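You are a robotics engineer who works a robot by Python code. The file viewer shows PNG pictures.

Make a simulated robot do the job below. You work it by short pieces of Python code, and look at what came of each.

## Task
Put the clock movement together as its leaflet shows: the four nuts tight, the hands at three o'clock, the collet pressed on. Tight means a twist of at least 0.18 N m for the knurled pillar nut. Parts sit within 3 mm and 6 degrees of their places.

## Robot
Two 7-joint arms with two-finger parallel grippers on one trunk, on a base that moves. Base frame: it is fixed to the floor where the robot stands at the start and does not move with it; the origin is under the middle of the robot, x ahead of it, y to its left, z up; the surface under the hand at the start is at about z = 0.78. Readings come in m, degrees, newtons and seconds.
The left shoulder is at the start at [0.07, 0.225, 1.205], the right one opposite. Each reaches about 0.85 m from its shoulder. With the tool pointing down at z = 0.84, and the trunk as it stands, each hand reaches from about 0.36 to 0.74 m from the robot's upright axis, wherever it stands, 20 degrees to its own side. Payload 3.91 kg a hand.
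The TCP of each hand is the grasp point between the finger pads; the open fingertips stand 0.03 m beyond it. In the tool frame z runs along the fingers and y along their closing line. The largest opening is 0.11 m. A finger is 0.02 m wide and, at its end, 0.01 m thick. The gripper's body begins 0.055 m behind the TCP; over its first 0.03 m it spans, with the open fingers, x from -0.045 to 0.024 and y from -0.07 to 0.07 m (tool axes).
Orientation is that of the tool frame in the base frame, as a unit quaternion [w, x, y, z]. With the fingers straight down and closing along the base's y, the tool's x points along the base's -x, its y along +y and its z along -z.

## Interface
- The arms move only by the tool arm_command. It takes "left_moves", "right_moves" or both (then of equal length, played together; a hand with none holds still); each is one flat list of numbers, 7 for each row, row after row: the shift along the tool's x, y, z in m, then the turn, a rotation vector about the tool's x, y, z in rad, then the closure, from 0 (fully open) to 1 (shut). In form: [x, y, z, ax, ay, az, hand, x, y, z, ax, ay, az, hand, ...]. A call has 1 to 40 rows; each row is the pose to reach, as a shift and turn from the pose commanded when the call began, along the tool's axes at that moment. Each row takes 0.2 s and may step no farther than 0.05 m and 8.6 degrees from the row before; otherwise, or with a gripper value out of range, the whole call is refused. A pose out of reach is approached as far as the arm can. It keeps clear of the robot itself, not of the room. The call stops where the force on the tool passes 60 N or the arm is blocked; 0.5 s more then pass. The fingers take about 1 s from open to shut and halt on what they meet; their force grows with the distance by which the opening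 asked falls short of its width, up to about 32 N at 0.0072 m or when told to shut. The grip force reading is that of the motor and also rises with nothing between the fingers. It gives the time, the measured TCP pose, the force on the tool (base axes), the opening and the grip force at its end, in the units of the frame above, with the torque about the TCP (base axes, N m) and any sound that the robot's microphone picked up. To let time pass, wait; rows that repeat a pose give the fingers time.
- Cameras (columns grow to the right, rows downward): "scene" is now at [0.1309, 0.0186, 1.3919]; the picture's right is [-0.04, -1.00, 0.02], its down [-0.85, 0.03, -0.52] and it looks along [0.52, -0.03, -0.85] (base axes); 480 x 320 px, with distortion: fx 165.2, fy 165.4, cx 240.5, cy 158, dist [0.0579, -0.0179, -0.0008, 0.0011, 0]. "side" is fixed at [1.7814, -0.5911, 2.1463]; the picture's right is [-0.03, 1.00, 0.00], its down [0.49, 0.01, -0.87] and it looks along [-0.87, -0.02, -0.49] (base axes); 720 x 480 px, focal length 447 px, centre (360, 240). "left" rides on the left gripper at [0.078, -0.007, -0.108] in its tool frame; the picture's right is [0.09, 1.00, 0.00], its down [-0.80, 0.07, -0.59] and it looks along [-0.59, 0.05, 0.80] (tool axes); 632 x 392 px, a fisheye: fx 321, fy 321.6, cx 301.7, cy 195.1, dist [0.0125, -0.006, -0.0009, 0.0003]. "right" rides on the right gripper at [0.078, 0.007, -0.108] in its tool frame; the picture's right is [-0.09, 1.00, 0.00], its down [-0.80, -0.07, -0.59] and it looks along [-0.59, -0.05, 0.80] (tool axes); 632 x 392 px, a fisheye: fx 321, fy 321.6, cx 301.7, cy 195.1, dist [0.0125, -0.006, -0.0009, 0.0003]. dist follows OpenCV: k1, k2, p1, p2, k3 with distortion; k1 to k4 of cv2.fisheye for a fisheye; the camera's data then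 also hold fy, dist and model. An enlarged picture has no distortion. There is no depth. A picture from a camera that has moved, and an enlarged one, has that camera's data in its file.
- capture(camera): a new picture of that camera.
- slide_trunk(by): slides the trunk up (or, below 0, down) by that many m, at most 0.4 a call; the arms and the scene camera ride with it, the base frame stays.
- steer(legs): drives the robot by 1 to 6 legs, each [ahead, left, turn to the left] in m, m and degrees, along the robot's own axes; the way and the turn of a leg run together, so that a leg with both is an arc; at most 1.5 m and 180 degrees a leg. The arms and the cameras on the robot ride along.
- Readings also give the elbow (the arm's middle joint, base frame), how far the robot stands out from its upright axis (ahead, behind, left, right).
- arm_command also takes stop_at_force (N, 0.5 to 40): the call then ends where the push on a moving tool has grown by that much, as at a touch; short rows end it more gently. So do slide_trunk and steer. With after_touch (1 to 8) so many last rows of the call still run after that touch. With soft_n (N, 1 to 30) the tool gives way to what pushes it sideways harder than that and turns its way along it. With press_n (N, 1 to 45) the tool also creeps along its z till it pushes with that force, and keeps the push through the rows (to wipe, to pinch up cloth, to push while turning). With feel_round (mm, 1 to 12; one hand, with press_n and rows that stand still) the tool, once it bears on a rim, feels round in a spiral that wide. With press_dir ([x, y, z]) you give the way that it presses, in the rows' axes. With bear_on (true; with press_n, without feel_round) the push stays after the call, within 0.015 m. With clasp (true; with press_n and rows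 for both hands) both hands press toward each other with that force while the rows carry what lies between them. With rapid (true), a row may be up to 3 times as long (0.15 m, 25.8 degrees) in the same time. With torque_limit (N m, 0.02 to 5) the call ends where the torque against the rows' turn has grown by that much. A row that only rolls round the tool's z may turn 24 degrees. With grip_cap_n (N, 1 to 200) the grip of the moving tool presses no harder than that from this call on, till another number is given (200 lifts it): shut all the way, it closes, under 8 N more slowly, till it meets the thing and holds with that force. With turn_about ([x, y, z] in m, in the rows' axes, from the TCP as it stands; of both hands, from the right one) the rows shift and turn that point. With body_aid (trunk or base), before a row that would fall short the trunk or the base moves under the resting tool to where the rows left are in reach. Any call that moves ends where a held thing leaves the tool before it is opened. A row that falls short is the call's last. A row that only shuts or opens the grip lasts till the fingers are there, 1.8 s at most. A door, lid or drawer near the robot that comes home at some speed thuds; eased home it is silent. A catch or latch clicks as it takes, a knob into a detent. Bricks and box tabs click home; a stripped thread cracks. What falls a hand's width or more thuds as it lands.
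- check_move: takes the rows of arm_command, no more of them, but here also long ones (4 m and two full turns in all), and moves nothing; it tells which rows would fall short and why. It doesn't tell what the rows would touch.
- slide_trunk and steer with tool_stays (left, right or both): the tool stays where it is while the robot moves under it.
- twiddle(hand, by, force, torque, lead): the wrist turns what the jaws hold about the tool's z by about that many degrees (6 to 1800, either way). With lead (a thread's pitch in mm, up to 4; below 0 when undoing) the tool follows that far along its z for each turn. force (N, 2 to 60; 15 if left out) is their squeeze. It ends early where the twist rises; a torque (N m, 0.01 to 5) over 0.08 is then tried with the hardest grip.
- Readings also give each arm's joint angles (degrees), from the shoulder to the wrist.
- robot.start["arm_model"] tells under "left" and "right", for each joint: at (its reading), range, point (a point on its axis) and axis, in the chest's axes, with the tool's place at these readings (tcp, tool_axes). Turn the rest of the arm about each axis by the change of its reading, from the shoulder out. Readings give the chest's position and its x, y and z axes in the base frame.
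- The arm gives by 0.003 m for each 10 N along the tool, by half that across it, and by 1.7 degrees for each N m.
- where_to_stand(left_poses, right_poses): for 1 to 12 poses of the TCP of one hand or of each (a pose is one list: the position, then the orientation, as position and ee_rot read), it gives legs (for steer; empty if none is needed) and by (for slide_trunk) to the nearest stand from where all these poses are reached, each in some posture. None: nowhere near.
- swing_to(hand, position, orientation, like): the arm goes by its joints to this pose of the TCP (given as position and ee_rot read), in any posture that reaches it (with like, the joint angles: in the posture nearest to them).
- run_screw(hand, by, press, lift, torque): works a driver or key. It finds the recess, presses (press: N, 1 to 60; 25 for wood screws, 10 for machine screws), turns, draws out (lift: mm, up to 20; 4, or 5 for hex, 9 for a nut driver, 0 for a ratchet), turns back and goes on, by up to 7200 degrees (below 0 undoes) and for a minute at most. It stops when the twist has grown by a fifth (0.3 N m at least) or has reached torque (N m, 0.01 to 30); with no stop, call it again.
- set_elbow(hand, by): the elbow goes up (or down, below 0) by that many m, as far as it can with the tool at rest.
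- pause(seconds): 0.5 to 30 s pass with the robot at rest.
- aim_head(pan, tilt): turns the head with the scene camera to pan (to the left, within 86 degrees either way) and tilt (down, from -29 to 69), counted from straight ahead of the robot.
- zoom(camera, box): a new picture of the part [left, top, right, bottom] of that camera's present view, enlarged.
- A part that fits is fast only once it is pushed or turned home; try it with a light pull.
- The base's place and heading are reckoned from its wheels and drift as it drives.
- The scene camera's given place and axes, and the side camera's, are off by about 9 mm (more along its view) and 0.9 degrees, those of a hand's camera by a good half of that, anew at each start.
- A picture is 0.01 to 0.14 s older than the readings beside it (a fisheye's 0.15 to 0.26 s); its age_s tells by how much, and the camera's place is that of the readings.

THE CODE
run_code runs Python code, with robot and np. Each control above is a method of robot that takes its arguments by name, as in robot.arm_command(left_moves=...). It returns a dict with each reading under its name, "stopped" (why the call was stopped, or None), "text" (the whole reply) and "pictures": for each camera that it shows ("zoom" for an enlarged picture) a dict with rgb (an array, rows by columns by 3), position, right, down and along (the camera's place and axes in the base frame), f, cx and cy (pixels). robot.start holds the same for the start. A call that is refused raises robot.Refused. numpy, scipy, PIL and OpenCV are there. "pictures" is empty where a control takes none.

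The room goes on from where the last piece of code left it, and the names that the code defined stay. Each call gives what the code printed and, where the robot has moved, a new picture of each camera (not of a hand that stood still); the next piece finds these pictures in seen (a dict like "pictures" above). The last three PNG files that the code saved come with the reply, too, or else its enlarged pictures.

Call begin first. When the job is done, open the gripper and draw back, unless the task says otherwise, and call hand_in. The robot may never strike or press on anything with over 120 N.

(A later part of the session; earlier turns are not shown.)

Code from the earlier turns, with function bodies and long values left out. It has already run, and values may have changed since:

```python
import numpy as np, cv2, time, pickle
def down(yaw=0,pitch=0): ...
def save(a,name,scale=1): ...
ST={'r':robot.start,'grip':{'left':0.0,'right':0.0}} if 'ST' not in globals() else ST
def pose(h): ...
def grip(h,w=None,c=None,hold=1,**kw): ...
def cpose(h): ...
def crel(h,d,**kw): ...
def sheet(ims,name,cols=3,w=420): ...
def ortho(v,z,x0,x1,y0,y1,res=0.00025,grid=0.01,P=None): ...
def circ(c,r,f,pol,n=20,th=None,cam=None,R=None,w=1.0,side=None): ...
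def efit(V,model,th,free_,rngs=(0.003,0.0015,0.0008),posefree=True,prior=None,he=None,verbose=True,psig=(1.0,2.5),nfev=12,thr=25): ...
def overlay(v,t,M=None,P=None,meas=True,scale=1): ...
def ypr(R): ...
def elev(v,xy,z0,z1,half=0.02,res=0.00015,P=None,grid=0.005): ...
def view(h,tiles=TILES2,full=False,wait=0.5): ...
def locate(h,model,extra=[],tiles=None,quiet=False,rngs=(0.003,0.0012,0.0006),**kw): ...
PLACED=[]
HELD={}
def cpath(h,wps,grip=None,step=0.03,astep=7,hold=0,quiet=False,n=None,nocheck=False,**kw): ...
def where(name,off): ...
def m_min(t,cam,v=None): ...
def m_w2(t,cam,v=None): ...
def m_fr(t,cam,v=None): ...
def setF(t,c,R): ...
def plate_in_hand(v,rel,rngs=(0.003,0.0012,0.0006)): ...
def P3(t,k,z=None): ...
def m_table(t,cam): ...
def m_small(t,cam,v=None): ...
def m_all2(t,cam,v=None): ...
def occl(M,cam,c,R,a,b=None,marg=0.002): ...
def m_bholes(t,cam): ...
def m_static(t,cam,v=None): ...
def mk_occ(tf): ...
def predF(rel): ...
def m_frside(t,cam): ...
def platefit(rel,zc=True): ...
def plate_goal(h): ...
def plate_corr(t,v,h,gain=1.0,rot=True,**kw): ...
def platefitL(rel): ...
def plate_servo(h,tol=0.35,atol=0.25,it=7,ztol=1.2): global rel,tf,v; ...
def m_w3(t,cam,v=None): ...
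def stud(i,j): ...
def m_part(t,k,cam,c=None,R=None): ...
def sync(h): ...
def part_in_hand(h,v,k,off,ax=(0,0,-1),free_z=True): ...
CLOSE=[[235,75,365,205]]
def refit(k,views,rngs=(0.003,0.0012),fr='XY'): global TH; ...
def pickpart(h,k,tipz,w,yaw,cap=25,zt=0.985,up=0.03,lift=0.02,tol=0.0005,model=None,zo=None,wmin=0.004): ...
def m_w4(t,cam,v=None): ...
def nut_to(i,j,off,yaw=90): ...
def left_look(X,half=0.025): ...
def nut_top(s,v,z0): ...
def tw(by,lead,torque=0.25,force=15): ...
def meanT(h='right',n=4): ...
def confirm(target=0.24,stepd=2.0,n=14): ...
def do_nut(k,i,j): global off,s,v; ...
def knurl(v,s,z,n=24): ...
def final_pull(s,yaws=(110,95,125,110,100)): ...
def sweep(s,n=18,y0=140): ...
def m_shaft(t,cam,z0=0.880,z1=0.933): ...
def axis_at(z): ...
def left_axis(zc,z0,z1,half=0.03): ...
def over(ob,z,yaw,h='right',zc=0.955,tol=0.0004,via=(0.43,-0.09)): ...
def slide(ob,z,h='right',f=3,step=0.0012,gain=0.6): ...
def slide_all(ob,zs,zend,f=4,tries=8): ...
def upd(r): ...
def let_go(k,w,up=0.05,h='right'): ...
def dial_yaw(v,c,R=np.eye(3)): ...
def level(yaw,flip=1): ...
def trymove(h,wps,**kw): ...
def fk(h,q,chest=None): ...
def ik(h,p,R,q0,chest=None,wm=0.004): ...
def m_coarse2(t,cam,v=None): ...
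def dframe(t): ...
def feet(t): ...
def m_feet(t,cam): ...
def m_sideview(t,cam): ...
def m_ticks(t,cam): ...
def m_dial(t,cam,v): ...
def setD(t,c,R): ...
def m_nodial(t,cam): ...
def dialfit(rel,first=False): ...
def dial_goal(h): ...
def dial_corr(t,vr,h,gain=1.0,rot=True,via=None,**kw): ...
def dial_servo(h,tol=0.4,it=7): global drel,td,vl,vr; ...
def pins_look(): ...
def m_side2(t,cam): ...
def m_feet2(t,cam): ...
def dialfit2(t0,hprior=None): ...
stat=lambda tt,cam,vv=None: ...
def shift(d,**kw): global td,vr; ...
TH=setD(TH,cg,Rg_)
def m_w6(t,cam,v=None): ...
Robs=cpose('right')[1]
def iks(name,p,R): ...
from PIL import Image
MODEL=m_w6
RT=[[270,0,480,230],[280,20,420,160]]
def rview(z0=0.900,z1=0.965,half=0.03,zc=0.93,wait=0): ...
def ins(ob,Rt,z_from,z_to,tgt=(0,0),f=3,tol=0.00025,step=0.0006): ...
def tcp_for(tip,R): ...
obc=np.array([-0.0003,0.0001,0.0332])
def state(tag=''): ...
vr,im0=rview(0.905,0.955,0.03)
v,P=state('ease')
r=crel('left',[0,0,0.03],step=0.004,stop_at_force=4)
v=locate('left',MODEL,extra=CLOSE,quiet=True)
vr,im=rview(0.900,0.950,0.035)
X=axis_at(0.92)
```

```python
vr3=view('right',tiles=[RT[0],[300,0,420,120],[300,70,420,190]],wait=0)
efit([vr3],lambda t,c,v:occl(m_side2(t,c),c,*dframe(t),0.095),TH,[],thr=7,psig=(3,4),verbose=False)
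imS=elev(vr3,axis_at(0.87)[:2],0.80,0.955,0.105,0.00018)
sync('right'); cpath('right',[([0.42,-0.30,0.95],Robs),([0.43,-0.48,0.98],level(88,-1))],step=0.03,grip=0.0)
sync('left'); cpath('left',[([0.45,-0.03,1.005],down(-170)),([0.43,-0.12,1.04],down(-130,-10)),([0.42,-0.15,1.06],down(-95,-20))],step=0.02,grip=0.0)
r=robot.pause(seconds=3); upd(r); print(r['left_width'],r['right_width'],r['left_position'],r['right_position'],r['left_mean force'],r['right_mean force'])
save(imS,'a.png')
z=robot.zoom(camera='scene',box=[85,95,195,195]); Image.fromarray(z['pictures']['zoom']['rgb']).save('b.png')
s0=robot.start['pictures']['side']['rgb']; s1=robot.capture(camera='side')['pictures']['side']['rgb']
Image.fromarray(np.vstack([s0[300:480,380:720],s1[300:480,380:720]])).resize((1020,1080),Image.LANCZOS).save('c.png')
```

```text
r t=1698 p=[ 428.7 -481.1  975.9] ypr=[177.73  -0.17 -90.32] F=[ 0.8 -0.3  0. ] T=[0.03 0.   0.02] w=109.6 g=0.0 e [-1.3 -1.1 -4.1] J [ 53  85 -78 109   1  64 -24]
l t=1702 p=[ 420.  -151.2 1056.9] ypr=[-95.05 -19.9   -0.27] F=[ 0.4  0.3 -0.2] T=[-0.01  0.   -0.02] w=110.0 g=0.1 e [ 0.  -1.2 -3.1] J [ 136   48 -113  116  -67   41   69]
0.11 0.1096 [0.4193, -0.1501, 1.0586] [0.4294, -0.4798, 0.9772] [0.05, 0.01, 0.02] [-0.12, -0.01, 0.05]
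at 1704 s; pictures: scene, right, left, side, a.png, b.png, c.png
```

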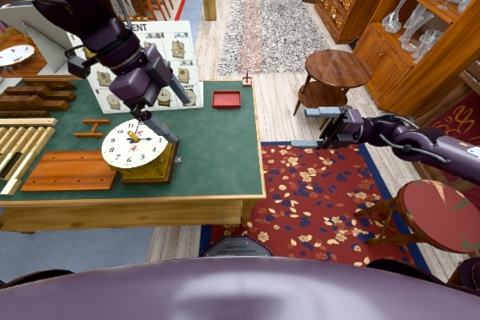

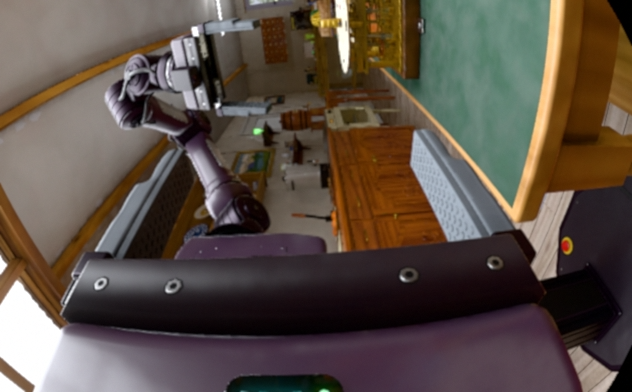

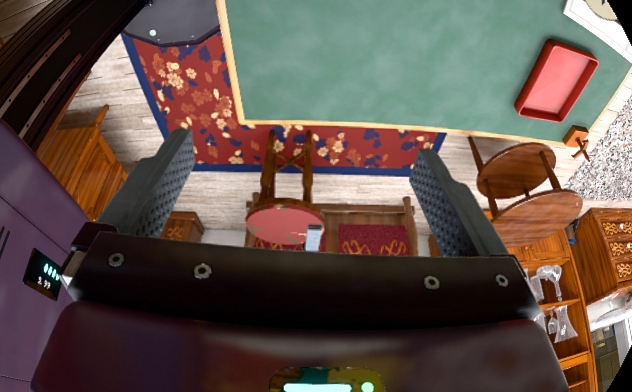

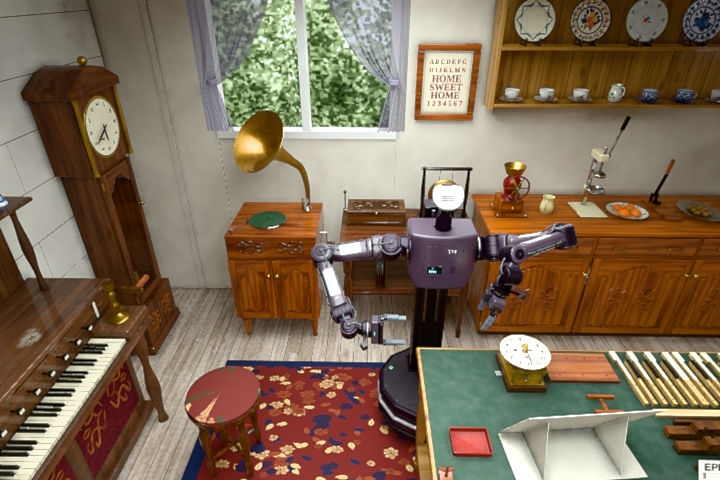

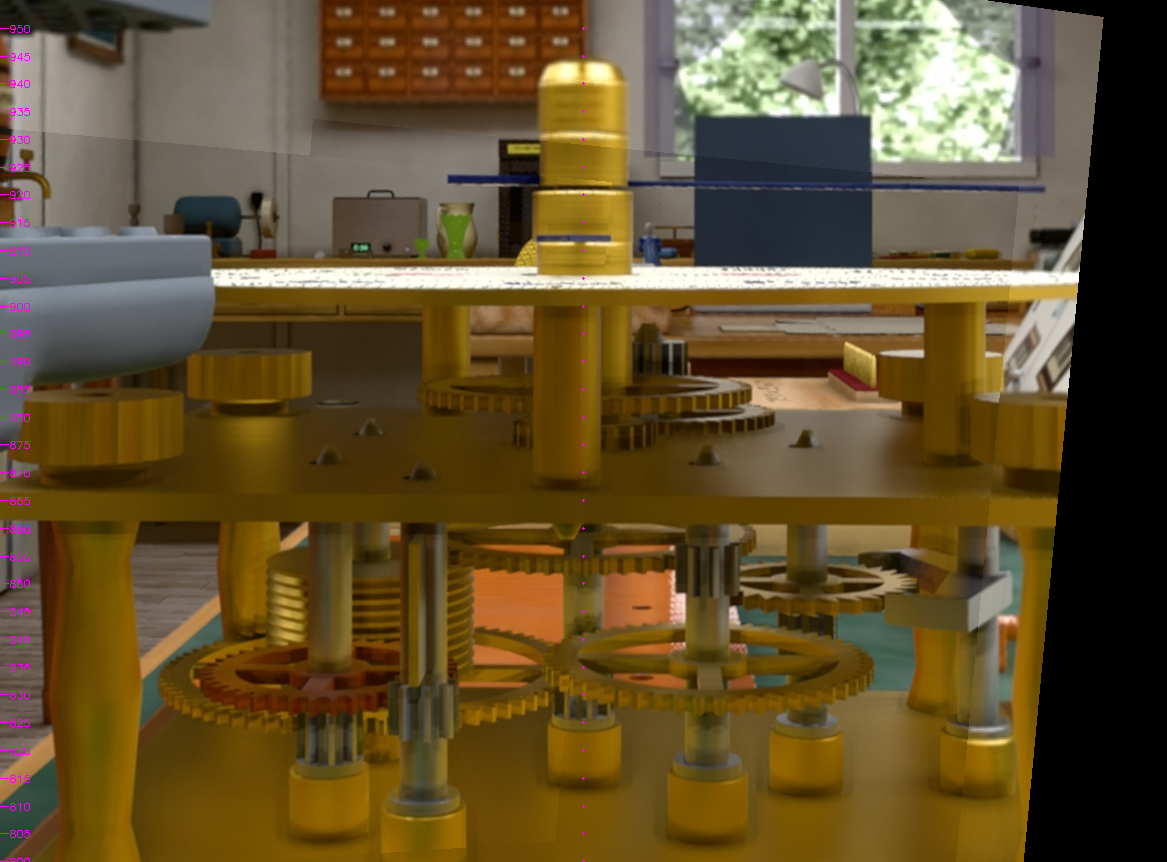

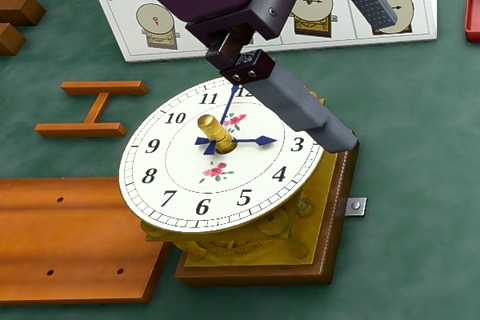

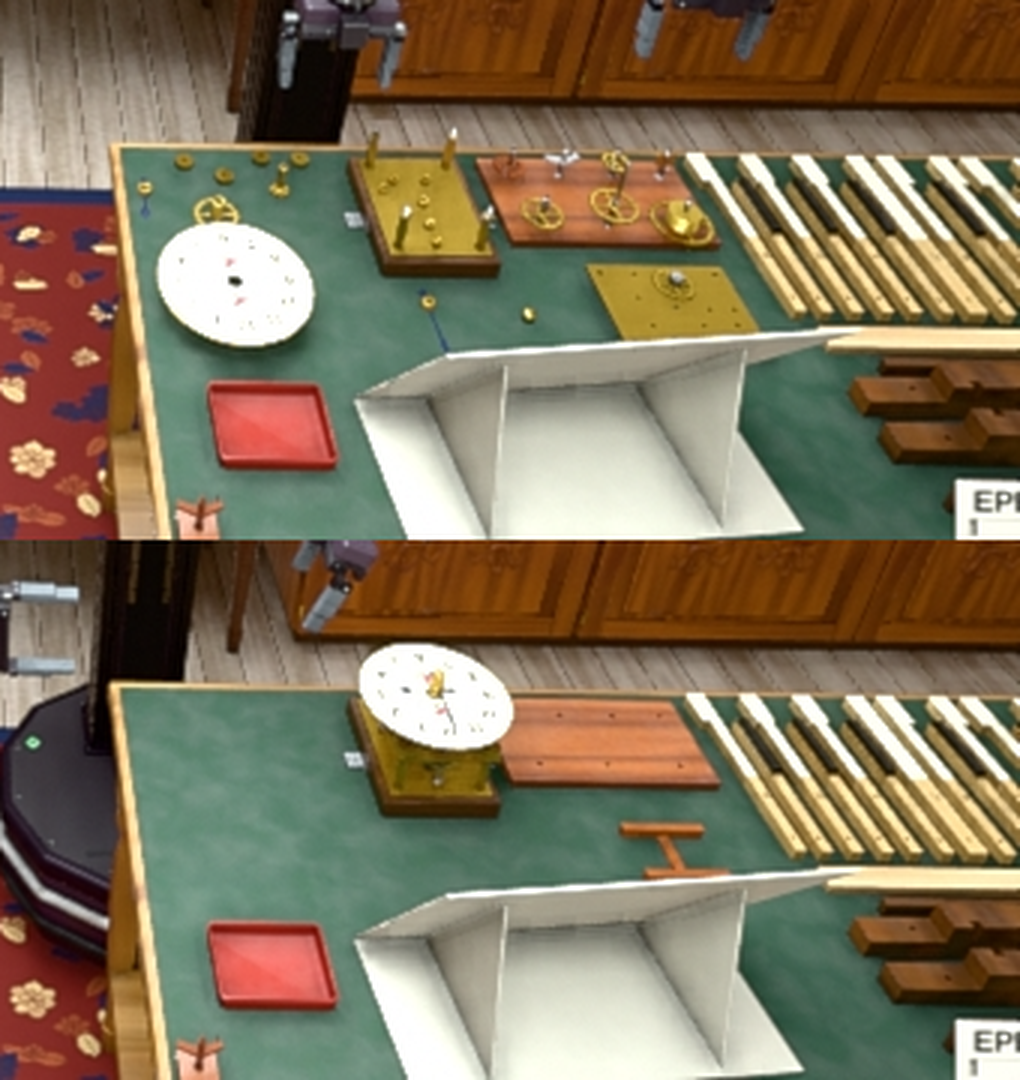

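Request:
hand_in()

```text
Handed in.
```

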